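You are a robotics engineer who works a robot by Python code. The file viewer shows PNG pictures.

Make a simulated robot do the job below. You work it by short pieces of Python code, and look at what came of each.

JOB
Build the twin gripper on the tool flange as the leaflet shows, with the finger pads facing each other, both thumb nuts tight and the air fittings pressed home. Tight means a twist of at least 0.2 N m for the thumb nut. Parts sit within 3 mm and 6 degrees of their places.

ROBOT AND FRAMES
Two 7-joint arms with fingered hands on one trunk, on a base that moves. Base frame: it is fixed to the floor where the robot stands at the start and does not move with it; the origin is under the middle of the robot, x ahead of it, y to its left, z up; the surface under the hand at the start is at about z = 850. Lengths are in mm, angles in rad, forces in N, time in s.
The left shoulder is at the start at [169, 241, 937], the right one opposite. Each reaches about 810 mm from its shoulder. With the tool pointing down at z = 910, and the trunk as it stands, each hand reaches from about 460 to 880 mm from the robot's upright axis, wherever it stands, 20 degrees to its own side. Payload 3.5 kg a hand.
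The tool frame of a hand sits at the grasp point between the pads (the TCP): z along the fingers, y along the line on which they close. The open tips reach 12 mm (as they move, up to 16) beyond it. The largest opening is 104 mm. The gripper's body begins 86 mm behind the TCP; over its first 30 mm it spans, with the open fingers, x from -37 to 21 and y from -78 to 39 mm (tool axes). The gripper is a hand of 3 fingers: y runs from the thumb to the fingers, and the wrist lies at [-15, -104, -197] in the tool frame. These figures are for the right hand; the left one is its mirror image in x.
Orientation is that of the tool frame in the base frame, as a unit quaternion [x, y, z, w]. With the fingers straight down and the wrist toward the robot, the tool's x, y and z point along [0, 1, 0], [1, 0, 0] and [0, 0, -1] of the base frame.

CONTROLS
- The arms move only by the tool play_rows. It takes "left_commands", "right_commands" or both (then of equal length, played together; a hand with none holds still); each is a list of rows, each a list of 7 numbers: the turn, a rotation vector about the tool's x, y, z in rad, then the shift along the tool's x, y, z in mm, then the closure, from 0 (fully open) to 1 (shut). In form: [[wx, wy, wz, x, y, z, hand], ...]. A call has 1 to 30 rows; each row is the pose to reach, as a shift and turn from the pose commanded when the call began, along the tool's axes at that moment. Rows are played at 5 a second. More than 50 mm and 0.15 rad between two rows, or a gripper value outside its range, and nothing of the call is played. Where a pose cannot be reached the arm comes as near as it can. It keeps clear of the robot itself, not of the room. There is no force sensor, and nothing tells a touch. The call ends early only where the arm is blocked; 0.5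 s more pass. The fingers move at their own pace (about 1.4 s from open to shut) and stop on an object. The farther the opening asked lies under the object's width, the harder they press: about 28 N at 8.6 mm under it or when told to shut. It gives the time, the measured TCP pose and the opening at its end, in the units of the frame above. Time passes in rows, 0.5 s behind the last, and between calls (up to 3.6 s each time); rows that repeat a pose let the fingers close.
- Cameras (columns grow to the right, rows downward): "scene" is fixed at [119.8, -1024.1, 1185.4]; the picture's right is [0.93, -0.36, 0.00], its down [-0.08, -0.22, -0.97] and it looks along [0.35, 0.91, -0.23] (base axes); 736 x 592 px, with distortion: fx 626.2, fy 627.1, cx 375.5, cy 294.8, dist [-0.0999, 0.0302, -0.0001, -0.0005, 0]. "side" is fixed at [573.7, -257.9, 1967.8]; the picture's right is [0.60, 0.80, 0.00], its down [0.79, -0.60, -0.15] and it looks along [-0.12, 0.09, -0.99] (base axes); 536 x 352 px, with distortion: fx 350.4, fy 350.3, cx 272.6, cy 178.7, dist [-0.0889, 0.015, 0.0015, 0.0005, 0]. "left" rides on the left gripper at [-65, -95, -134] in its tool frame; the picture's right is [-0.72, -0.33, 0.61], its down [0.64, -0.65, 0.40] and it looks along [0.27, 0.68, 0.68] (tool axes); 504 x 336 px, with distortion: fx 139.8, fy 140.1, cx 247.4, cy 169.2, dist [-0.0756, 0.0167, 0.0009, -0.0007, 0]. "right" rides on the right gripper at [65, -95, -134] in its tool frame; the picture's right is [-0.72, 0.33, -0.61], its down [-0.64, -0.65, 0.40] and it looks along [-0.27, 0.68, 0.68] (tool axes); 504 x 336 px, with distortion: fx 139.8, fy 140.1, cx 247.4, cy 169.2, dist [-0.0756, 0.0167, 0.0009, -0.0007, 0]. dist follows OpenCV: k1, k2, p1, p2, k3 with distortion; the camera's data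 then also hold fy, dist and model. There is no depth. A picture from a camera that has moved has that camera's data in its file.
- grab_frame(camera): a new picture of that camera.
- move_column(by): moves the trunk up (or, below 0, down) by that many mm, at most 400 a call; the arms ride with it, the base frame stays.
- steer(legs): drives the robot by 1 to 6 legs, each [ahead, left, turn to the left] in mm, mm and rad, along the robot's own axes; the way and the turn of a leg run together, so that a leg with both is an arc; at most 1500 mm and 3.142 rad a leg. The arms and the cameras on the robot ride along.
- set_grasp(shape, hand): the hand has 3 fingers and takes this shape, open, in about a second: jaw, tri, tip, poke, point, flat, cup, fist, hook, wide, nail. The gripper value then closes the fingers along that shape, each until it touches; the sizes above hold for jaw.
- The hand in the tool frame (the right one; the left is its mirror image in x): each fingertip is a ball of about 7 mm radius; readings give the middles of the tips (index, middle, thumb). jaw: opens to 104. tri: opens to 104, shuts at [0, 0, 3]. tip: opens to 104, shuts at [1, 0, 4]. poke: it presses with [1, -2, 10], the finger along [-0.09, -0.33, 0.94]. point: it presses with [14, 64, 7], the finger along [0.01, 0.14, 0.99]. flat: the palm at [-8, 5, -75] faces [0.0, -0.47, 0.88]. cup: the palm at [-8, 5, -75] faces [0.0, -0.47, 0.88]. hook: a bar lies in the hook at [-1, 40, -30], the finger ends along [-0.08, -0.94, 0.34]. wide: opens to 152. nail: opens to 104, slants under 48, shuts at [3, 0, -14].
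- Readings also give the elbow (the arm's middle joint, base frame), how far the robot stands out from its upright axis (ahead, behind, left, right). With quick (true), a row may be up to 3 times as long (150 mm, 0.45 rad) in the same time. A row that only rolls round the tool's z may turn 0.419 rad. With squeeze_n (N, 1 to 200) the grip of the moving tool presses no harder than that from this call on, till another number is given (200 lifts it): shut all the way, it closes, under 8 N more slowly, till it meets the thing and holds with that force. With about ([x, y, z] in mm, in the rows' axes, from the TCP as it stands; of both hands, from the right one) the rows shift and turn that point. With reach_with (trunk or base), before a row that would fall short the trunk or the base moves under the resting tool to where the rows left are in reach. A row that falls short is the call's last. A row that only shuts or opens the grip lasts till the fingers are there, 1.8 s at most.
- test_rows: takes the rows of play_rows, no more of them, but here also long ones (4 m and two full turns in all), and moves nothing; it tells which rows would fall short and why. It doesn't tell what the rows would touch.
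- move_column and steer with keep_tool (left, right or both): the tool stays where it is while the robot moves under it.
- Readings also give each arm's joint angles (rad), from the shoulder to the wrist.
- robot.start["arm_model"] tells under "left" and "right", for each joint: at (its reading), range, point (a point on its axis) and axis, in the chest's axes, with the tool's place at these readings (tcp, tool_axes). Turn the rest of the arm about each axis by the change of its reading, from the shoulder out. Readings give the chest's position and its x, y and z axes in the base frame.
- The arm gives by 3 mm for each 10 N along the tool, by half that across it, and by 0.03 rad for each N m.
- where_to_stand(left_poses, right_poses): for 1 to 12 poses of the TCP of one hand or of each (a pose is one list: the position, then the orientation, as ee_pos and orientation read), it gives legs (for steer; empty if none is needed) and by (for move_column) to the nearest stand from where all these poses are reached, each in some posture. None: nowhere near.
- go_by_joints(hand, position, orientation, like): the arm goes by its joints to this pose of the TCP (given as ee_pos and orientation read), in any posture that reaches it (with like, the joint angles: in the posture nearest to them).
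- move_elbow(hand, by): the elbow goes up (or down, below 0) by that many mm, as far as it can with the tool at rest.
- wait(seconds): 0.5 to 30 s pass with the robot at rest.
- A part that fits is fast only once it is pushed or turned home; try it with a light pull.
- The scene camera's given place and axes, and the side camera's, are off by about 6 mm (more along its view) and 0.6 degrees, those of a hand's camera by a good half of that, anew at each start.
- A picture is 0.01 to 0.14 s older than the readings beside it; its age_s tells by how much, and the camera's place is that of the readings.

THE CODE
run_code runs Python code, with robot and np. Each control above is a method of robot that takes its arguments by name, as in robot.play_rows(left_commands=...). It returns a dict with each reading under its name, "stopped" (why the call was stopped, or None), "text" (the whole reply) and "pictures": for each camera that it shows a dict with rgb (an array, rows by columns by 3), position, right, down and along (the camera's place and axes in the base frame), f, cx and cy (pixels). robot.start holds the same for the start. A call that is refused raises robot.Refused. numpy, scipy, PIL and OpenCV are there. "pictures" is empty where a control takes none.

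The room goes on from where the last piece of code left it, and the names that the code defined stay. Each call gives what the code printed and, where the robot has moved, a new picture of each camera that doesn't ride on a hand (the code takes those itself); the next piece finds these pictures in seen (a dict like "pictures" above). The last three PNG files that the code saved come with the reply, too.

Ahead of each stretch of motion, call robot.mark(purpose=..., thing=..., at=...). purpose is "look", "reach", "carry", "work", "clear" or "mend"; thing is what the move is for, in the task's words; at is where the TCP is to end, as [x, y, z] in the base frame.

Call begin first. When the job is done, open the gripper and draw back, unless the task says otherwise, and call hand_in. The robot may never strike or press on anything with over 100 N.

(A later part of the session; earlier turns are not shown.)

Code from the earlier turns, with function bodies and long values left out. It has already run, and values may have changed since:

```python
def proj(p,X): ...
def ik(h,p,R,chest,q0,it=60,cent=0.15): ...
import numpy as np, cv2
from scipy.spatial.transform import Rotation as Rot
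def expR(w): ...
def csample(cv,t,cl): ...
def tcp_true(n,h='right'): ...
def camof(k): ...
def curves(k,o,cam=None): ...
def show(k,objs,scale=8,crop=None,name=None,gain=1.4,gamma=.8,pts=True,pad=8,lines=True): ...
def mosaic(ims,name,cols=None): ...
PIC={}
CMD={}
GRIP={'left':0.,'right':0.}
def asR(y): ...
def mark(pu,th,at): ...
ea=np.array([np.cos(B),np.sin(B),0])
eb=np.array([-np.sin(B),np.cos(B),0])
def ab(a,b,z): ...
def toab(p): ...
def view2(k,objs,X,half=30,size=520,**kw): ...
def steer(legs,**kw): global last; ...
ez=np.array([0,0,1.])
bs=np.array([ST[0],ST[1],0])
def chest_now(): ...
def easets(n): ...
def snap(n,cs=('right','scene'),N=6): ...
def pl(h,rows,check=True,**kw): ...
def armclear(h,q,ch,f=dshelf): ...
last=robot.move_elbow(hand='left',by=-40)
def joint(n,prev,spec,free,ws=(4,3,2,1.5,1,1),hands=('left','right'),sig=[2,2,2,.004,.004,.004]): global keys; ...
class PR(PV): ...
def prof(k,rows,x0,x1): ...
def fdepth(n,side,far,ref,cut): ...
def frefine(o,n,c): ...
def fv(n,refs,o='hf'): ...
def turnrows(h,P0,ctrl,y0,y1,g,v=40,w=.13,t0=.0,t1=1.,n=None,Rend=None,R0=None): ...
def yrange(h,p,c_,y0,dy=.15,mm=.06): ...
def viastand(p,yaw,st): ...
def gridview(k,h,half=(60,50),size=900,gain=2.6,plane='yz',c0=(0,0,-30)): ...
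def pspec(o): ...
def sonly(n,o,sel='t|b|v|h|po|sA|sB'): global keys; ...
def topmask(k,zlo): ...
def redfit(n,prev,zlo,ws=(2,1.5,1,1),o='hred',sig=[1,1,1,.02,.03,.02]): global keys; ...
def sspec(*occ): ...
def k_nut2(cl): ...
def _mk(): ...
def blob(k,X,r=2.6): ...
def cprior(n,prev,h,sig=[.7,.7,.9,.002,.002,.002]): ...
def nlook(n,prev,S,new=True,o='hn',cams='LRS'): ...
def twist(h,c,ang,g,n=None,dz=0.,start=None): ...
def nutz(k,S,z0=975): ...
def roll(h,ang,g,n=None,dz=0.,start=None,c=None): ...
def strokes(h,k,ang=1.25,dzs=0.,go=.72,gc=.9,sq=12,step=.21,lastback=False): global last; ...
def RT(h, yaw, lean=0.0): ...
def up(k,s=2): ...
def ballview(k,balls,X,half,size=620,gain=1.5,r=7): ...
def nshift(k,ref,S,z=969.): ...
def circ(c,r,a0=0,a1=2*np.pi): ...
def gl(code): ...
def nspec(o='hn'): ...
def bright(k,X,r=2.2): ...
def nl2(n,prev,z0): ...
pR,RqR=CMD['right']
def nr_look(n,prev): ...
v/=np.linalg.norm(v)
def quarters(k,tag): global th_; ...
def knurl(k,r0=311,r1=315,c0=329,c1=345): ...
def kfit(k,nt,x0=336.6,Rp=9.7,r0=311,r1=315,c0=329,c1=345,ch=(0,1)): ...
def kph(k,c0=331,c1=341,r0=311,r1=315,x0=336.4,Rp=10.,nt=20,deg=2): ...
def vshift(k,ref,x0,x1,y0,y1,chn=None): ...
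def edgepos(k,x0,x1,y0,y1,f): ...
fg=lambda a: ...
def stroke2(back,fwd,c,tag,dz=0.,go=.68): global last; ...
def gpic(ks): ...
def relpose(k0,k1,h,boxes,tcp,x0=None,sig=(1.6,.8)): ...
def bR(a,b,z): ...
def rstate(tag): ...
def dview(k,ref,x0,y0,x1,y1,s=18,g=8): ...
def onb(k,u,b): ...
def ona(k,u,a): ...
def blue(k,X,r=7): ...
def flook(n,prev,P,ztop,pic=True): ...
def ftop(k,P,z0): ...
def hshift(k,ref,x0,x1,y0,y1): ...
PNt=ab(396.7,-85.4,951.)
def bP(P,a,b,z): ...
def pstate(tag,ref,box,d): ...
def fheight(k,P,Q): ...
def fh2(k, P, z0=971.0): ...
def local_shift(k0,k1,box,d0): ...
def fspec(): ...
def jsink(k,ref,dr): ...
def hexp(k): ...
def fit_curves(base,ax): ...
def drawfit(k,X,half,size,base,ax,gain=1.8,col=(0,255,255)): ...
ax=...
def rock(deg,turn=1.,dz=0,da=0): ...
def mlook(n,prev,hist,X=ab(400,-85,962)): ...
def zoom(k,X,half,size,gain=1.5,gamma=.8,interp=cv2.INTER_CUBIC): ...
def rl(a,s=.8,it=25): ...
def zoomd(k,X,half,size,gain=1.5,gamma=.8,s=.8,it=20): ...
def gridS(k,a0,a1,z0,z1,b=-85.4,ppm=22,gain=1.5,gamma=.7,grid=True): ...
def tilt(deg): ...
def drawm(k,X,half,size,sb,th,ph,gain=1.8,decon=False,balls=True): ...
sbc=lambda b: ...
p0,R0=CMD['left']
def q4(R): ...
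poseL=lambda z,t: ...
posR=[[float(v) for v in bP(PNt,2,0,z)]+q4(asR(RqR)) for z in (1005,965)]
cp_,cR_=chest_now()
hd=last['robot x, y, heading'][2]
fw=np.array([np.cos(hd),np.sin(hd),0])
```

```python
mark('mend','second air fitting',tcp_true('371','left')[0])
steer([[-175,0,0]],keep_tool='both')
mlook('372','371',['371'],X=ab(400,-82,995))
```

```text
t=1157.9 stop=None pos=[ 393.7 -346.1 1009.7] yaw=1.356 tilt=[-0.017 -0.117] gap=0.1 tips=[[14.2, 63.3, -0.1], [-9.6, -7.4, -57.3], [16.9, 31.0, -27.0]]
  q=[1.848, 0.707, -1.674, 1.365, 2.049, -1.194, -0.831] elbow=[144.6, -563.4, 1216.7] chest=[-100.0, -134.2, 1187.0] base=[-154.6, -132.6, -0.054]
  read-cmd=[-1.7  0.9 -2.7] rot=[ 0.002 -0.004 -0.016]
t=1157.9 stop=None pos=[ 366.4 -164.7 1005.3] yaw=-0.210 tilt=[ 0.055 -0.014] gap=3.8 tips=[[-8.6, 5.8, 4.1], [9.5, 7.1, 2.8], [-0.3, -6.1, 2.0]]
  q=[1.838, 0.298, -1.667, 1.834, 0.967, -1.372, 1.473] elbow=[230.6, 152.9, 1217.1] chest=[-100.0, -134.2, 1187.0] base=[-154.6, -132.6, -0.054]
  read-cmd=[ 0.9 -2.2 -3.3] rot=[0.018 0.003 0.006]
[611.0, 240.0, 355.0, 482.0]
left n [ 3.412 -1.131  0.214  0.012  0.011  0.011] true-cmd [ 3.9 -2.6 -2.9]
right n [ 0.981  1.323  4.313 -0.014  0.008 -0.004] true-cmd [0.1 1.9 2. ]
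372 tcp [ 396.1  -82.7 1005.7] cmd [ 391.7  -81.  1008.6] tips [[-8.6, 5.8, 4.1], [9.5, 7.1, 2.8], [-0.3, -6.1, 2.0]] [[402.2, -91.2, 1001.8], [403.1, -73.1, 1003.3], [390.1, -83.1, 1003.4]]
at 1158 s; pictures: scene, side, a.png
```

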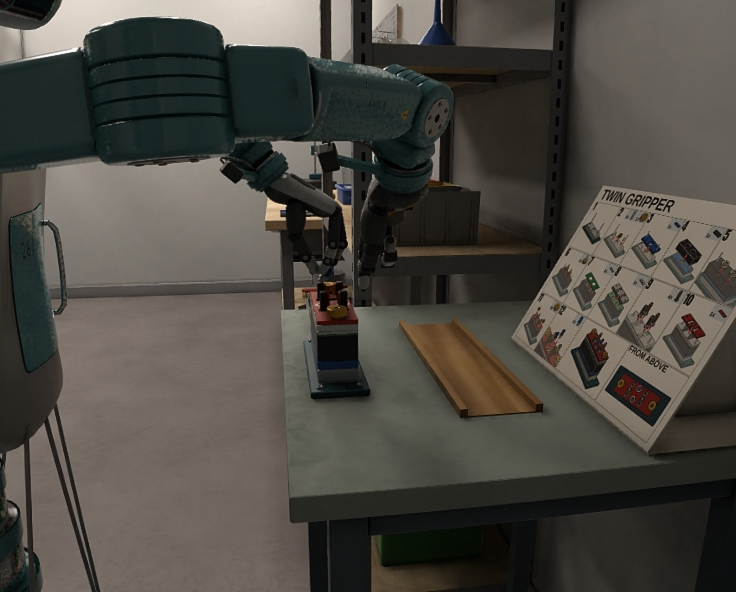

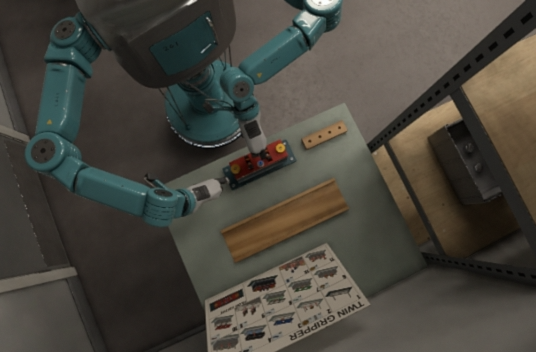

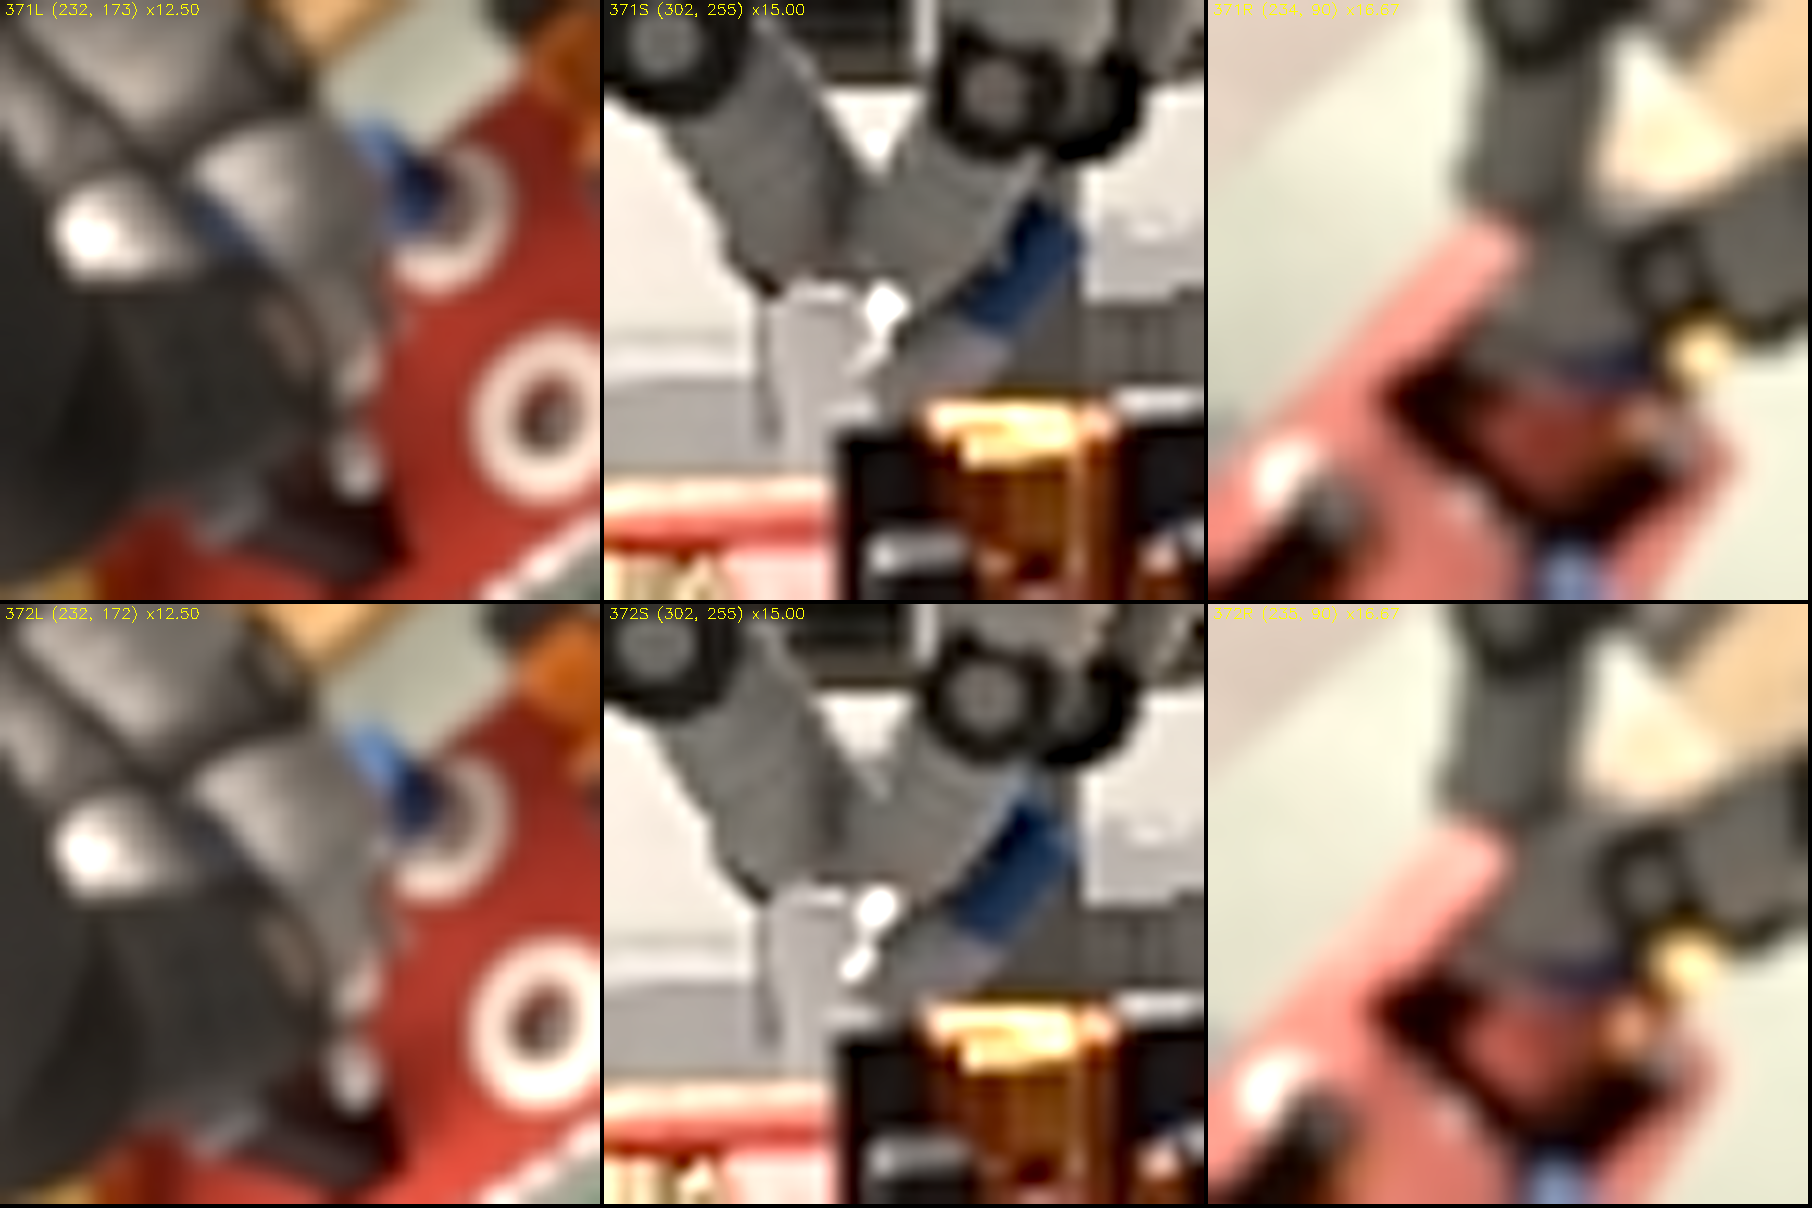

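```python
p0,R0=CMD['left']; tp0,_=tcp_true('372','left'); SE0=ab(397,-82,985.5); SE1=ab(396.7,-85.4,988)
rows=[]
for f in easets(13):
    Q=expR(-np.radians(37*f)*eb); se=SE0+f*(SE1-SE0)
    rows.append((se+Q@(tp0-SE0)-(tp0-p0),Q@R0,1.0))
mark('mend','second air fitting',rows[-1][0]+(tp0-p0))
pl('left',rows)
snap('373',('left','right','scene'),N=16)
for h in ('left','right'): cprior('373','372',h,sig=[2,2,3,.006,.006,.006])
mosaic([gridS('373S',365,425,972,1030,b=-85.4,ppm=14,gain=1.6,gamma=.6),view2('373R',['red'],ab(397,-85,985),half=30,size=812,pts=False,gain=1.5)],'b.png')
show('373L',['red'],3,crop=(0,0,504,336),name='a.png',pts=False)
C,p,R,cl,_=curves('373L','red',camof('373L')); print({k:(toab(np.array([x for x in csample(v,np.linspace(0,1,3),cl)[0]@R.T+p]))[:,:].round(1).tolist()) for k,v in C.items() if k.startswith('t')})
```

```text
t=1160.9 stop=None pos=[ 354.  -166.3 1004.3] yaw=-0.227 tilt=[ 0.63  -0.136] gap=3.8 tips=[[-8.6, 5.8, 4.1], [9.5, 7.1, 2.8], [-0.3, -6.1, 2.0]]
  q=[1.737, 0.272, -1.957, 2.168, 0.072, -1.672, 1.925] elbow=[234.8, 148.6, 1183.7] chest=[-99.5, -133.1, 1187.7] base=[-154.7, -132.6, -0.054]
  read-cmd=[ 1.3 -3.1 -2.2] rot=[0.023 0.004 0.006]
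  TEXT: left joints allow a turn about the tool's z of: [6.283, -0.524]
{'t+y': [[385.2, 385.4, 385.6], [-3.7, -85.5, -167.3], [341.1, -245.5, 951.4]], 't-x': [[388.6, 413.6, 438.5], [-170.3, -170.2, -170.2], [392.3, -259.6, 950.9]], 't-y': [[441.5, 441.4, 441.2], [-167.2, -85.4, -3.6], [430.3, -97.4, 950.6]], 't+x': [[438.2, 413.2, 388.2], [-0.6, -0.7, -0.7], [379.2, -83.3, 951.2]]}
at 1161 s; pictures: scene, side, b.png, a.png
```

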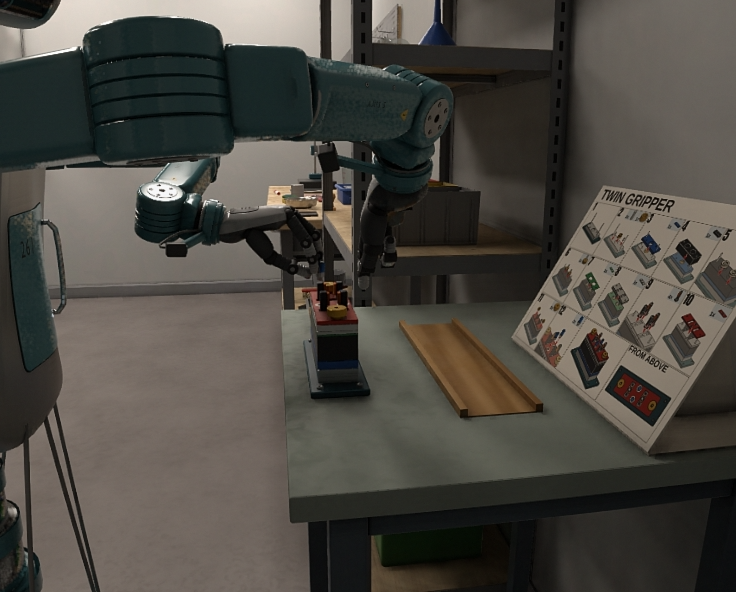

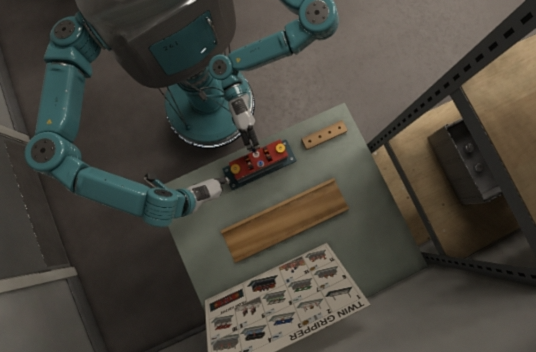

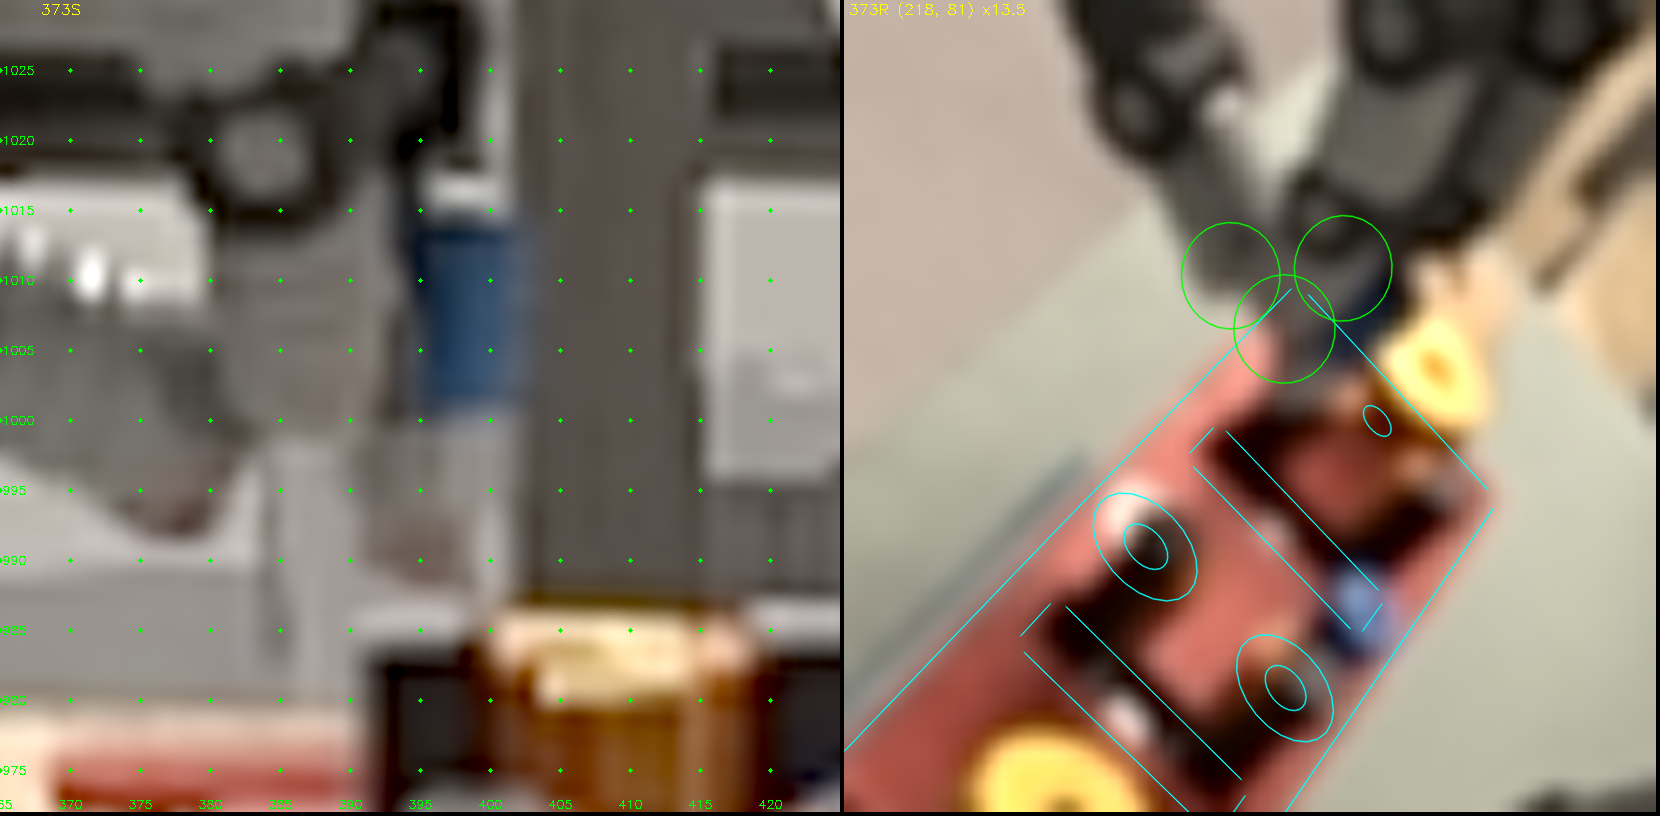

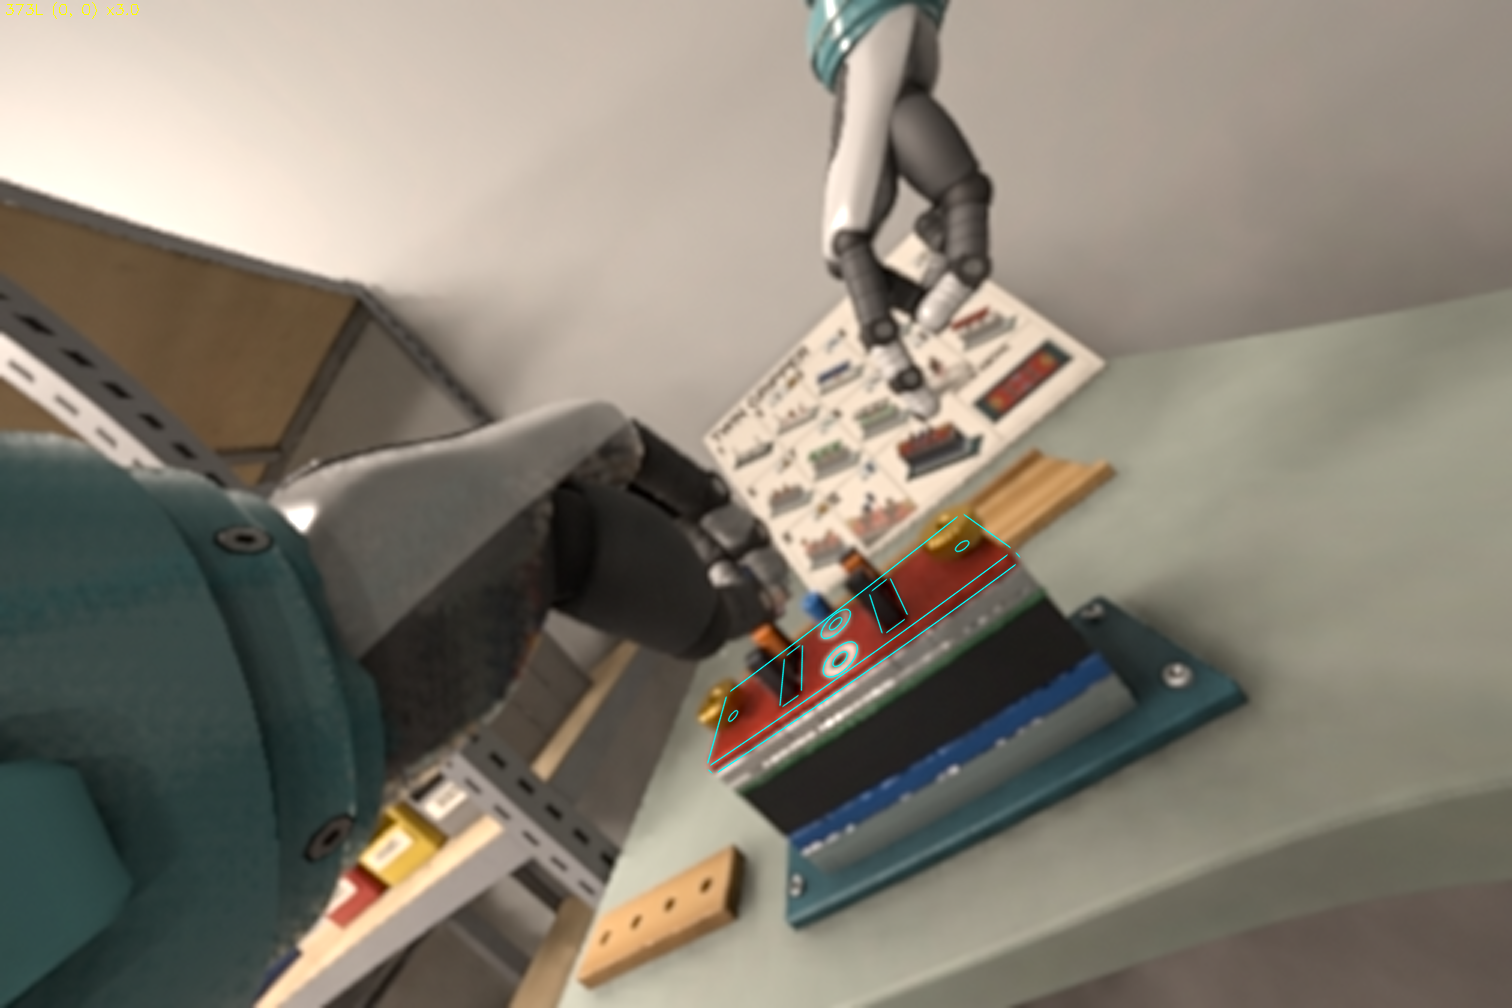

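```python
joint('373',None,fspec(),[],ws=(3,2,1.5,1))
print(toab(tcp_true('373','left')[0]).round(1),toab(camof('373L')['position']).round(1) if 'position' in camof('373L') else camof('373L').keys())
def gridP(k,a,b0,b1,z0,z1,ppm=20,gain=1.5,gamma=.7,dec=0):
    Bq,Z=np.meshgrid(np.arange(b1,b0,-1/ppm),np.arange(z1,z0,-1/ppm))
    X=ab(a,0,0)+Bq.reshape(-1,1)*eb+Z.reshape(-1,1)*ez
    uv=proj(camof(k),X).reshape(Z.shape+(2,)).astype(np.float32); src=PIC[k]['f32'].astype(np.float32)
    if dec: src=rl(src+1,1.0,dec)
    im=cv2.remap(src,uv[...,0],uv[...,1],cv2.INTER_CUBIC)
    im=(np.clip(im/255*gain,0,1)**gamma*255).astype(np.uint8).copy()
    for b in range(int(np.ceil(b0/5))*5,int(b1),5):
        for z in range(int(np.ceil(z0/5))*5,int(z1),5): cv2.circle(im,(int((b1-b)*ppm),int((z1-z)*ppm)),2,(0,255,0),-1)
        cv2.putText(im,str(b),(int((b1-b)*ppm)-14,im.shape[0]-4),0,.4,(0,255,0),1)
    for z in range(int(np.ceil(z0/5))*5,int(z1),5): cv2.putText(im,str(z),(2,int((z1-z)*ppm)+4),0,.4,(0,255,0),1)
    cv2.putText(im,k,(40,14),0,.5,(255,255,0),1); return im
g=gridS('373S',383,409,982,1020,b=-85.4,ppm=24,gain=1.0,gamma=1.,grid=False).astype(float); g=np.clip((g-25)*2.6,0,255).astype(np.uint8)
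for a in range(385,409,5):
    for z in range(985,1020,5): cv2.circle(g,(int((a-383)*24),int((1020-z)*24)),2,(0,255,0),-1)
mosaic([g,gridP('373L',396.7,-103,-68,982,1020,24,1.3,.7,20)],'a.png')
mosaic([gridP('373L',396.7,-115,-55,938,1020,12,1.2,.75,20)],'b.png')
```

```text
left n [ 2.143 -1.131  2.219  0.009  0.018  0.003] true-cmd [ 3.4 -2.8 -0.6]
right n [ 0.603  1.969  3.52  -0.016  0.006 -0.006] true-cmd [-0.   2.4  1.4]
[ 383.3  -86.5 1005.9] [ 227.7 -148.5 1050.3]
at 1161 s; pictures: a.png, b.png
```

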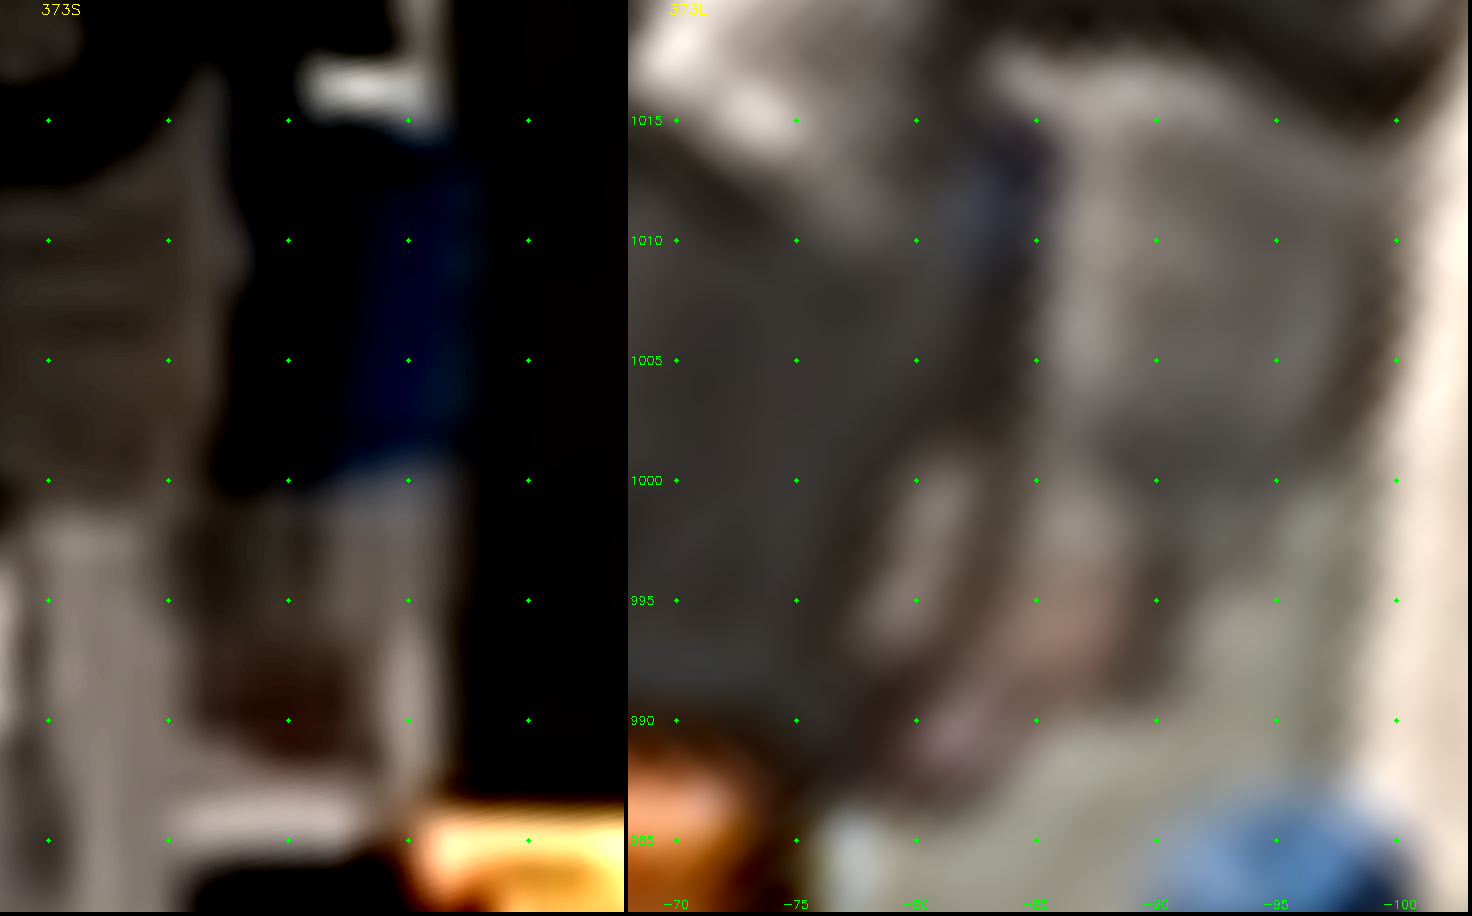

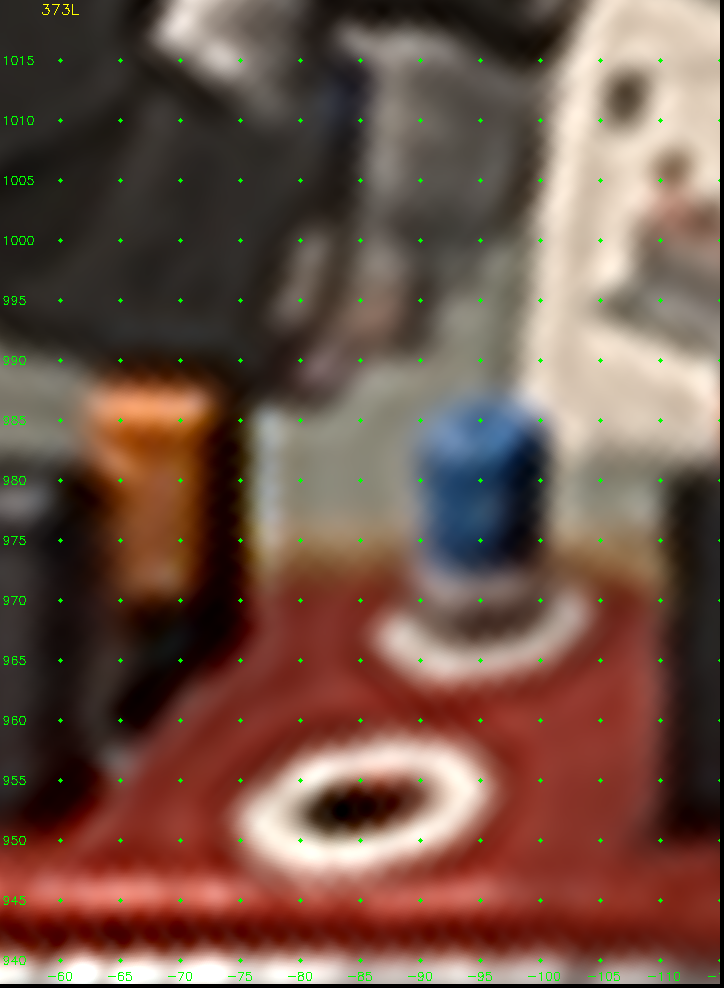

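```python
def moveS(SEa,SEb,deg,n):
    """carry the stem's end from SEa to SEb (true), leaning the hand deg farther toward the robot"""
    p0,R0=CMD['left']; rows=[]
    for f in easets(n):
        Q=expR(-np.radians(deg*f)*eb); rows.append((SEa+f*(SEb-SEa)+Q@(p0+OFFL-SEa)-OFFL,Q@R0,GRIP['left']))
    return rows
OFFL=tcp_true('373','left')[0]-CMD['left'][0]
SEa=ab(395.4,-86.7,989.5); SEb=ab(396.7,-85.4,955)
rows=moveS(SEa,SEb,5,9)
mark('mend','second air fitting',rows[-1][0]+OFFL)
pl('left',rows)
def nlook(n,prev,hist=[]):
    snap(n,('left','right','scene'),N=16)
    for h in ('left','right'): cprior(n,prev,h,sig=[1.5,1.5,2,.005,.005,.005] if h=='left' else [.7,.7,.9,.002,.002,.002])
    joint(n,None,fspec(),[],ws=(2,1.5,1))
    print(n,'tcp',toab(tcp_true(n,'left')[0]).round(1),'cmd',toab(CMD['left'][0]).round(1))
    ims=[]
    for k in hist+[n]: ims+=[gridS(k+'S',375,412,944,984,ppm=17,gain=1.5,gamma=.65),gridP(k+'L',396.7,-104,-67,944,984,17,1.3,.7,20),view2(k+'R',[],ab(397,-85,962),half=20,size=680,lines=False,gain=1.7)]
    mosaic(ims,'a.png',3)
nlook('374','373')
```

```text
t=1162.9 stop=None pos=[ 355.3 -163.9  968.6] yaw=-0.221 tilt=[ 0.695 -0.153] gap=3.8 tips=[[-8.6, 5.8, 4.1], [9.5, 7.1, 2.8], [-0.3, -6.1, 2.0]]
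  q=[1.656, 0.236, -2.08, 2.112, -0.127, -1.721, 2.009] elbow=[232.8, 135.3, 1153.9] chest=[-98.3, -134.4, 1186.1] base=[-154.7, -132.6, -0.054]
  read-cmd=[ 2.4 -2.  -2.3] rot=[0.017 0.002 0.01 ]
  TEXT: left joints allow a turn about the tool's z of: [6.283, -0.524]
left n [ 1.926 -0.627  2.795  0.008  0.025 -0.002] true-cmd [ 3.2 -1.9 -0.2]
right n [ 0.28   1.158  1.918 -0.016  0.004 -0.006] true-cmd [-0.3  2.4  0.9]
374 tcp [382.9 -84.3 970.7] cmd [379.3 -83.1 970.9]
at 1163 s; pictures: scene, side, a.png
```

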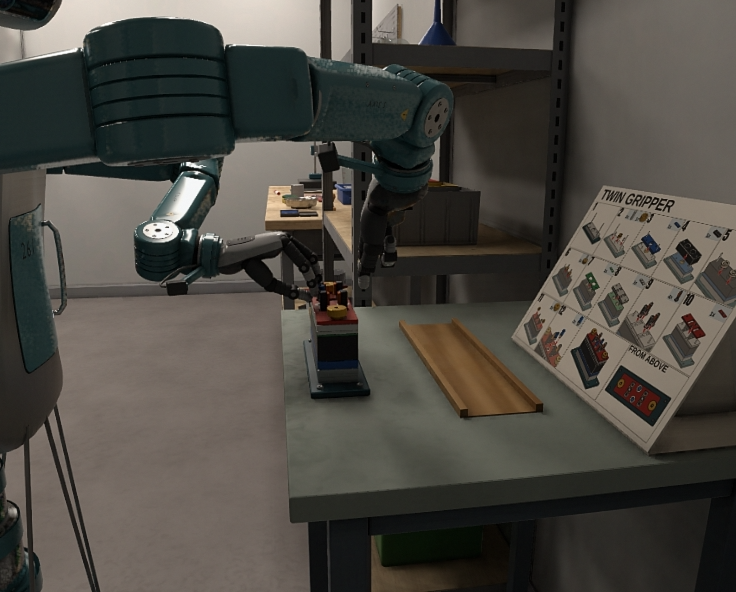

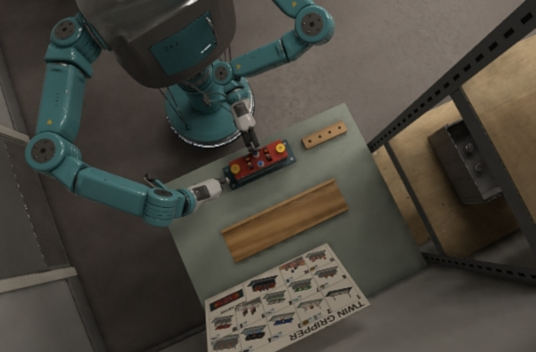

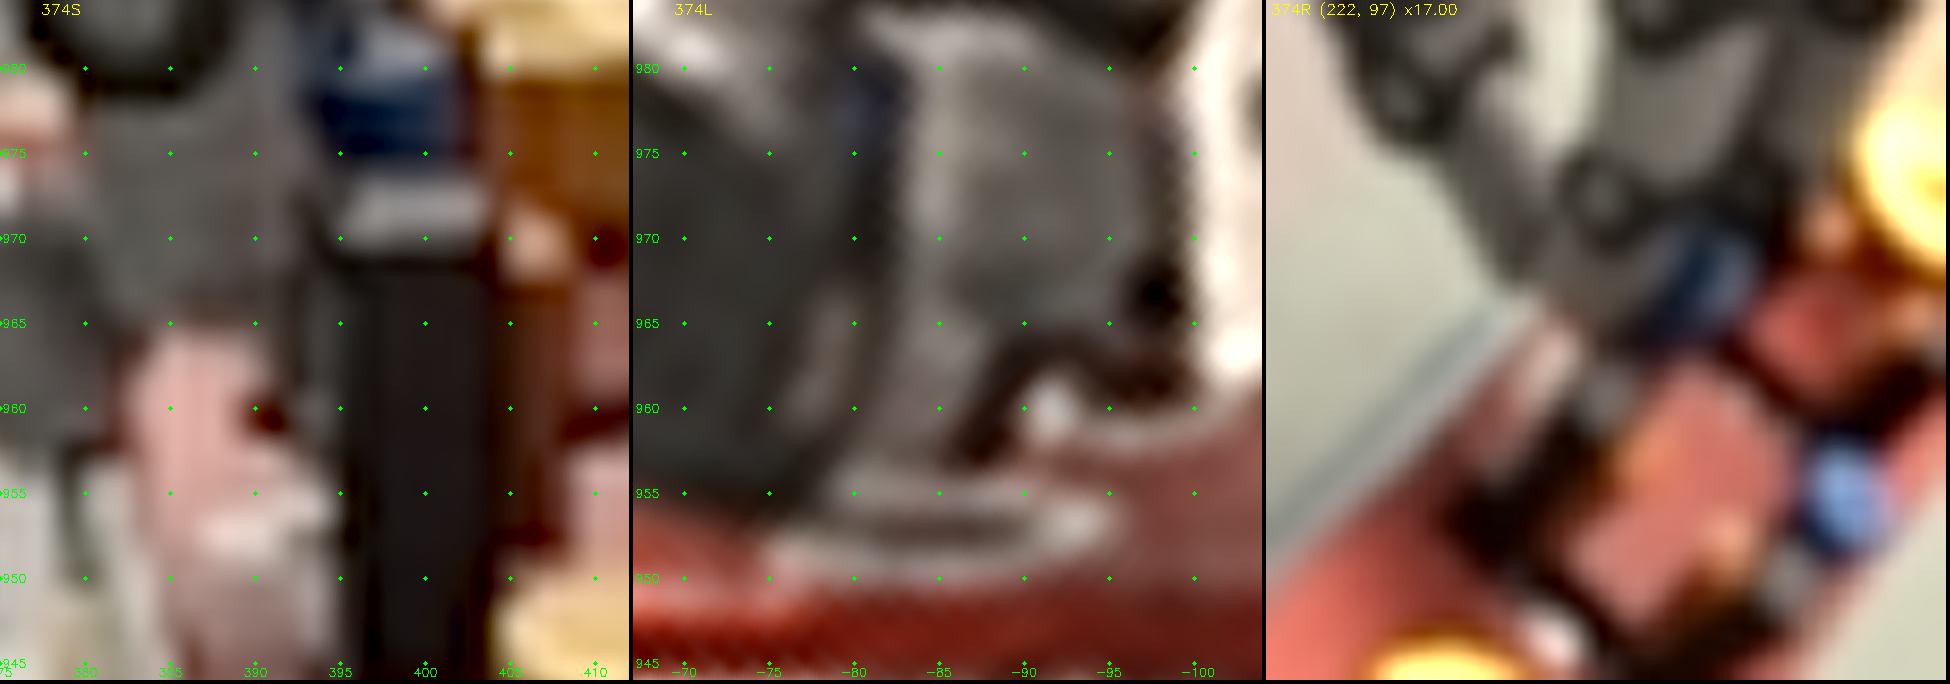

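```python
def samp(k,X): 
    uv=proj(camof(k),X).astype(np.float32); return cv2.remap(PIC[k]['f32'].astype(np.float32),uv[None,:,0],uv[None,:,1],cv2.INTER_CUBIC)[0]
import matplotlib; matplotlib.use('Agg'); import matplotlib.pyplot as plt
fig,ax=plt.subplots(2,2,figsize=(16,11))
bs=np.arange(-72,-100,-.2)
for z in (952,953,957.5,959,962): 
    v=samp('374L',np.array([ab(396.7,b,z) for b in bs])); ax[0,0].plot(bs,v[:,1],label=str(z))
for z in (991.5,993,996,998): 
    v=samp('373L',np.array([ab(396.7,b,z) for b in bs])); ax[0,1].plot(bs,v[:,1],label='373 '+str(z))
v=samp('373L',np.array([ab(396.7,b,952.7-(b+85.4)*.13) for b in bs])); ax[0,1].plot(bs,v[:,1],label='port')
As=np.arange(384,404,.2)
for k,z in (('374',952.5),('374',957),('374',962.5),('355',956),('355',961),('356',956),('373',952.5)):
    v=samp(k+'S',np.array([ab(a,-85.4,z) for a in As])); ax[1,0].plot(As,v[:,0],label=k+' '+str(z))
for k,z in (('374',977),('373',991),('373',996),('373',1004),('373',1011)):
    v=samp(k+'S',np.array([ab(a,-85.4,z) for a in As+2])); ax[1,1].plot(As+2,v[:,0] if z<1000 and k=='373' else (v[:,2]-v[:,0])*3+50,label=k+' '+str(z))
for a in ax.ravel(): a.legend(); a.grid(True)
ax[0,0].invert_xaxis(); ax[0,1].invert_xaxis()
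plt.tight_layout(); plt.savefig('a.png',dpi=100); plt.close()
```

```text
Traceback (most recent call last):
  File "code762", line 3, in <module>
    import matplotlib; matplotlib.use('Agg'); import matplotlib.pyplot as plt
    ^^^^^^^^^^^^^^^^^
ModuleNotFoundError: No module named 'matplotlib'
at 1163 s; pictures: none, as the robot has not moved
```

```python
np.set_printoptions(linewidth=250)
bs=np.arange(-73,-98.1,-1.)
print('b   ',bs.astype(int))
for k,z in (('374',952),('374',953),('374',957.5),('374',959),('374',962),('373',991.5),('373',993),('373',996),('373',998)):
    print(k,z,samp(k+'L',np.array([ab(396.7,b,z) for b in bs]))[:,1].round().astype(int))
print('port373',samp('373L',np.array([ab(396.7,b,952.7-(b+85.4)*.13) for b in bs]))[:,1].round().astype(int))
As=np.arange(386,405,1.); print('a',As.astype(int))
for k,z in (('374',952.5),('373',952.5),('374',957),('374',962.5),('355',956),('355',961),('356',956),('373',991),('373',996)):
    print(k,z,samp(k+'S',np.array([ab(a,-85.4,z) for a in As]))[:,0].round().astype(int))
for k,z in (('374',977),('373',1004),('373',1011)):
    v=samp(k+'S',np.array([ab(a,-85.4,z) for a in As])); print(k,z,(v[:,2]-v[:,0]).round().astype(int))
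```

```text
b    [-73 -74 -75 -76 -77 -78 -79 -80 -81 -82 -83 -84 -85 -86 -87 -88 -89 -90 -91 -92 -93 -94 -95 -96 -97 -98]
374 952 [28 34 48 57 62 60 60 57 52 46 45 45 45 45 47 49 55 61 69 73 70 61 51 40 34 30]
374 953 [19 23 30 39 43 46 48 50 48 45 42 42 40 40 42 46 52 60 73 81 82 74 60 46 35 31]
374 957.5 [13 13 14 15 15 20 27 36 42 44 42 39 33 24 18 19 32 45 54 55 53 51 52 50 48 47]
374 959 [15 14 16 20 23 25 24 29 37 41 42 41 36 30 19 15 27 49 65 69 62 55 53 50 48 50]
374 962 [17 17 18 21 28 32 32 29 30 37 45 48 48 45 38 24 17 21 33 36 32 22 16 13 11 18]
373 991.5 [ 16  15  15  15  16  18  19  23  31  40  46  49  52  53  53  48  47  53  64  74  82  85  85  84  87 103]
373 993 [18 17 17 17 20 26 30 32 31 37 45 51 55 56 53 47 41 44 55 70 79 85 85 84 86 98]
373 996 [17 18 18 18 21 28 39 45 44 39 40 49 57 61 59 54 46 37 41 50 59 64 71 76 79 87]
373 998 [18 18 18 18 19 24 34 43 47 43 40 46 56 64 63 58 49 41 39 44 49 51 59 69 76 84]
port373 [ 34  54  87 118 142 146 138 114  82  53  29  23  21  24  32  43  67  92 123 146 153 144 114  78  47  32]
a [386 387 388 389 390 391 392 393 394 395 396 397 398 399 400 401 402 403 404]
374 952.5 [117 135 150 148 144 123  90  67  38  11   2   3   5   6   6   6   6   5   6]
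373 952.5 [138 166 193 193 191 164 120  92  59  24   7   3   5   6   6   6   5   4   6]
374 957 [137 136 133 128 126 110  77  45  23   9   3   4   6   6   6   6   7   6   6]
374 962.5 [129 126 122 111  78  40  18  15  19  12   6   5   7   7   7   7   7   7   8]
355 956 [122 119 116 117 118 111  91  63  34  17   6   3   5   5   5   5   6   5   6]
355 961 [124 121 110  80  51  38  33  32  28  15   7   4   5   5   5   5   6   6   6]
356 956 [116 114 110 101  71  43  39  33  25  15   6   3   5   5   6   6   6   5   6]
373 991 [79 78 77 75 69 54 43 41 39 39 40 41 54 75 89 69 38 22 23]
373 996 [78 75 72 63 51 40 35 38 44 45 47 59 64 65 66 57 40 27 25]
374 977 [ -5  -5  -5  -6  -6  -5  -2   1   4   7  10  12  14  15  13   7  -6 -21 -33]
373 1004 [ -7  -8  -9  -9 -10 -10  -7  -4   1   9  16  21  26  27  26  19  11   4  -2]
373 1011 [-6 -6 -6 -7 -7 -6 -5 -2  1  7 11 15 19 22 23 20 14  7  0]
at 1163 s; pictures: none, as the robot has not moved
```

```python
p0,R0=CMD['left']; PH=p0+.2*ea-.5*eb; RH=R0
pl('left',[(PH-dz*ez,RH,1.0) for dz in (.8,2,3.2,4.3,5.3,6)])
nlook('375','374',['374'])
```

```text
t=1164.3 stop=None pos=[ 355.  -164.3  961.5] yaw=-0.221 tilt=[ 0.695 -0.153] gap=3.8 tips=[[-8.6, 5.8, 4.1], [9.5, 7.1, 2.8], [-0.3, -6.1, 2.0]]
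  q=[1.642, 0.234, -2.089, 2.1, -0.141, -1.717, 2.014] elbow=[229.9, 135.7, 1147.1] chest=[-98.2, -134.4, 1186.1] base=[-154.7, -132.6, -0.054]
  read-cmd=[ 2.  -1.8 -3.4] rot=[0.017 0.002 0.01 ]
  TEXT: left joints allow a turn about the tool's z of: [6.283, -0.524]
left n [ 2.351  0.548  3.552  0.005  0.023 -0.006] true-cmd [ 3.1 -0.6 -0.3]
right n [ 0.215  1.181  1.913 -0.016  0.003 -0.006] true-cmd [-0.4  2.4  0.8]
375 tcp [382.6 -83.6 964.6] cmd [379.5 -83.6 964.9]
at 1164 s; pictures: scene, side, a.png
```

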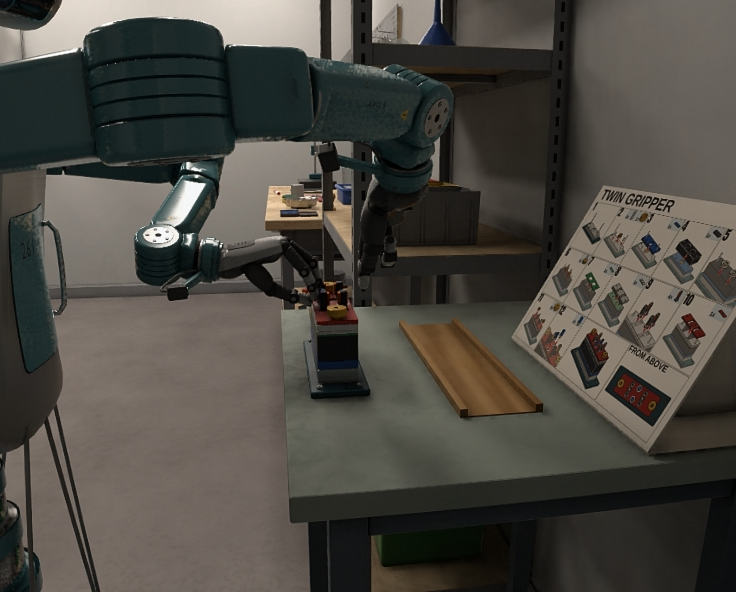

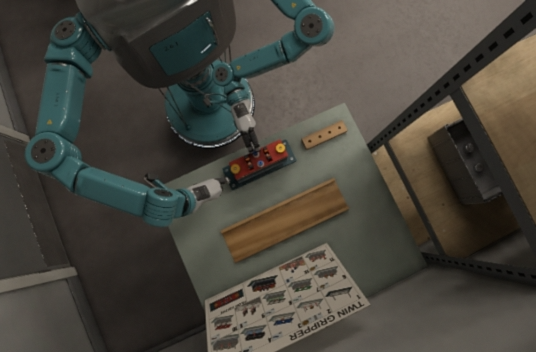

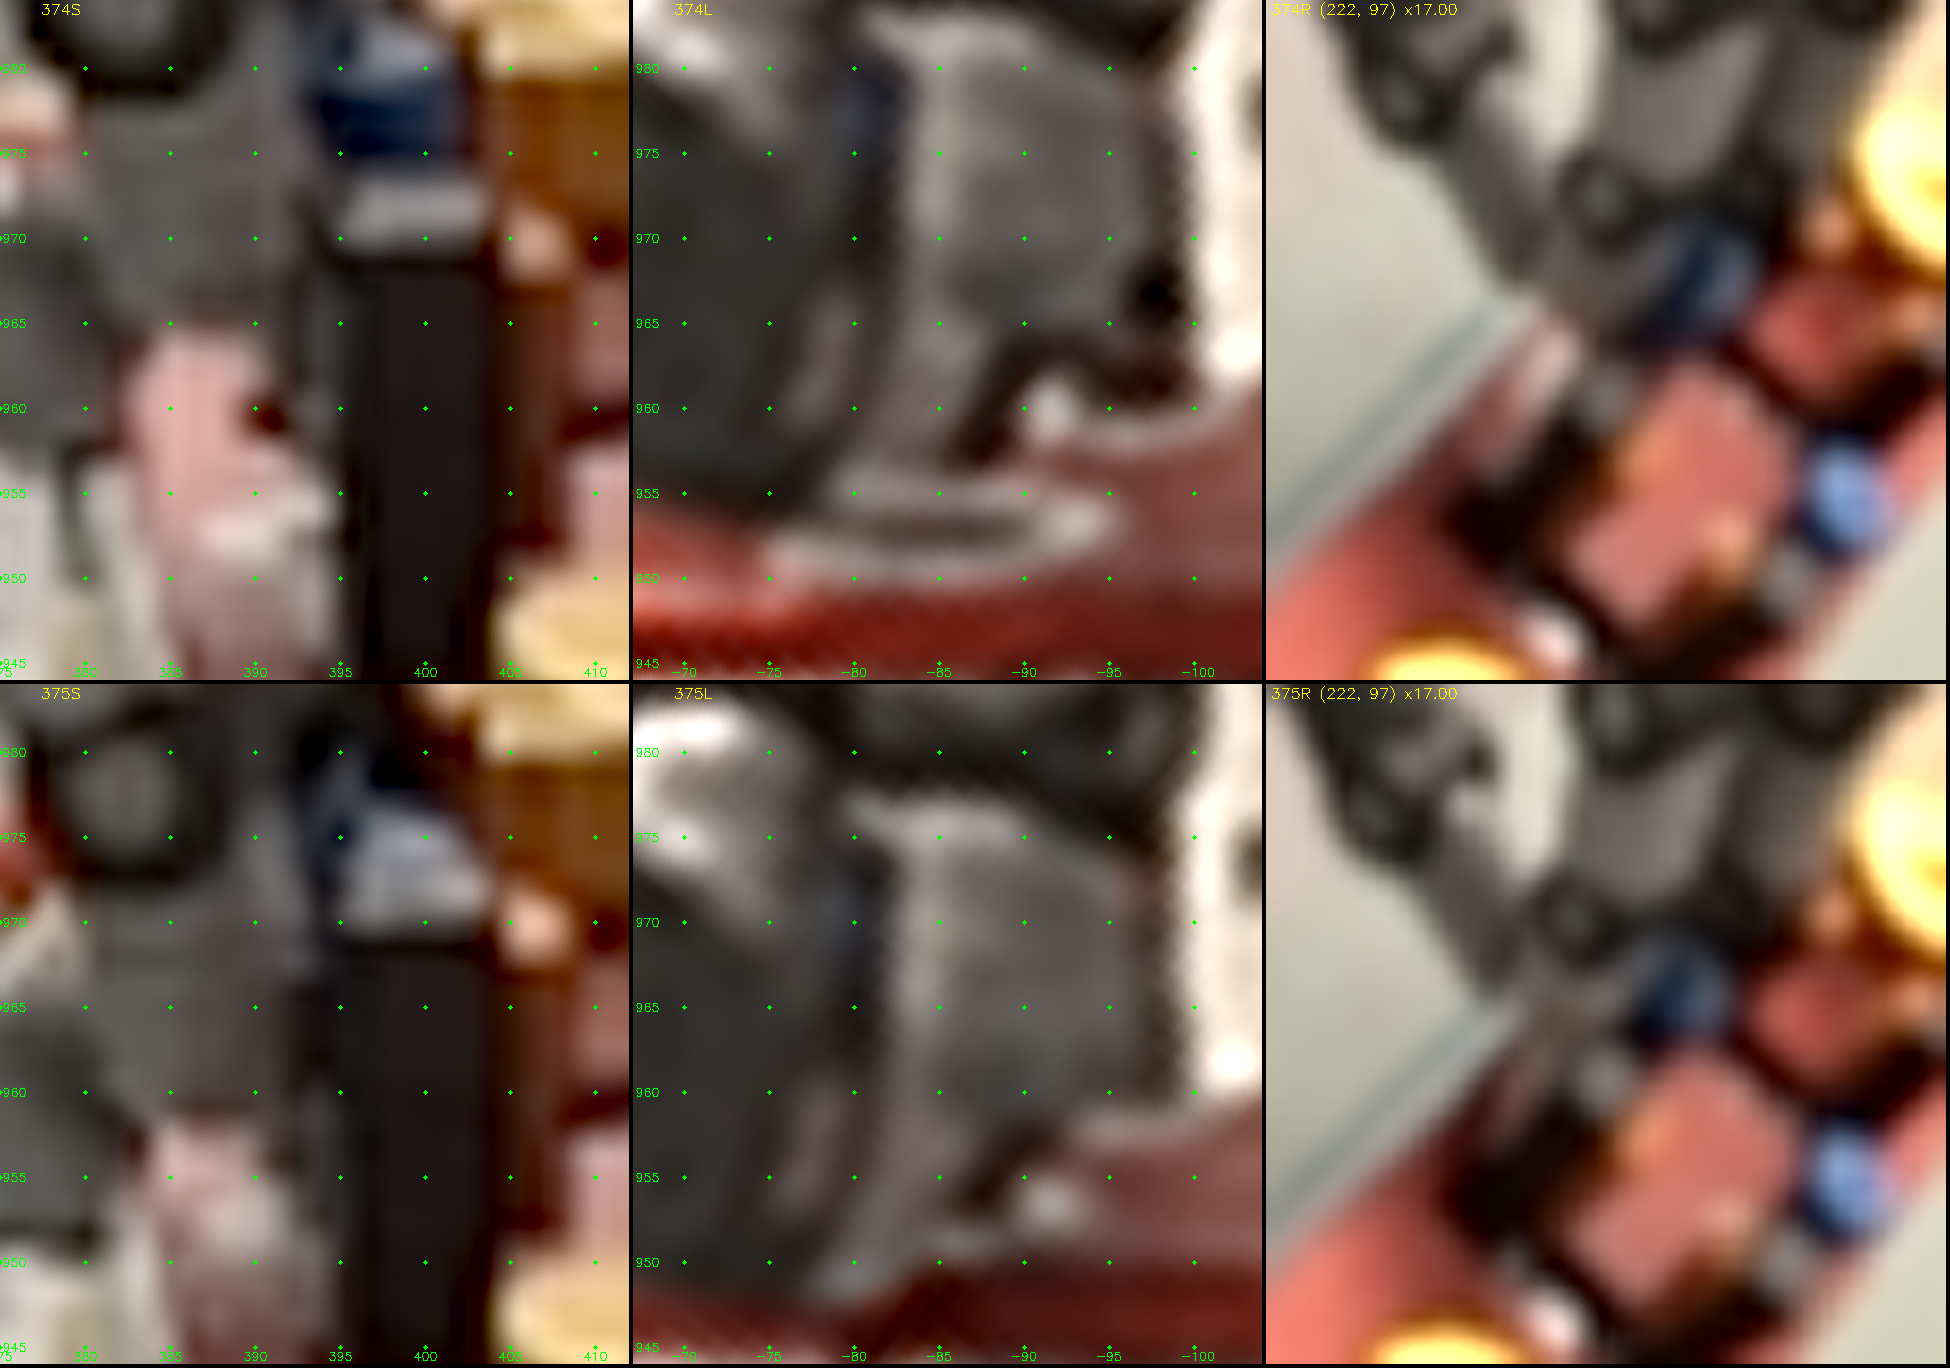

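```python
pl('left',[(PH-dz*ez,RH,1.0) for dz in (7,8,9,10)])
nlook('376','375',['375'])
```

```text
t=1165.8 stop=None pos=[ 352.2 -163.2  958.6] yaw=-0.220 tilt=[ 0.696 -0.154] gap=3.8 tips=[[-9.0, 7.4, 4.6], [9.5, 7.1, 2.8], [-0.3, -6.1, 2.0]]
  q=[1.63, 0.232, -2.094, 2.093, -0.155, -1.719, 2.018] elbow=[232.0, 134.4, 1143.4] chest=[-98.7, -134.4, 1186.1] base=[-154.7, -132.6, -0.054]
  read-cmd=[-0.8 -0.7 -2.3] rot=[0.016 0.001 0.009]
  TEXT: left joints allow a turn about the tool's z of: [6.283, -1.396]
left n [ 3.168 -0.239  2.225  0.005  0.026 -0.007] true-cmd [ 2.3 -0.9 -0.3]
right n [ 0.132  1.171  1.598 -0.015  0.002 -0.006] true-cmd [-0.8  2.4  0.7]
376 tcp [381.9 -84.  960.6] cmd [379.5 -83.6 960.9]
at 1166 s; pictures: scene, side, a.png
```

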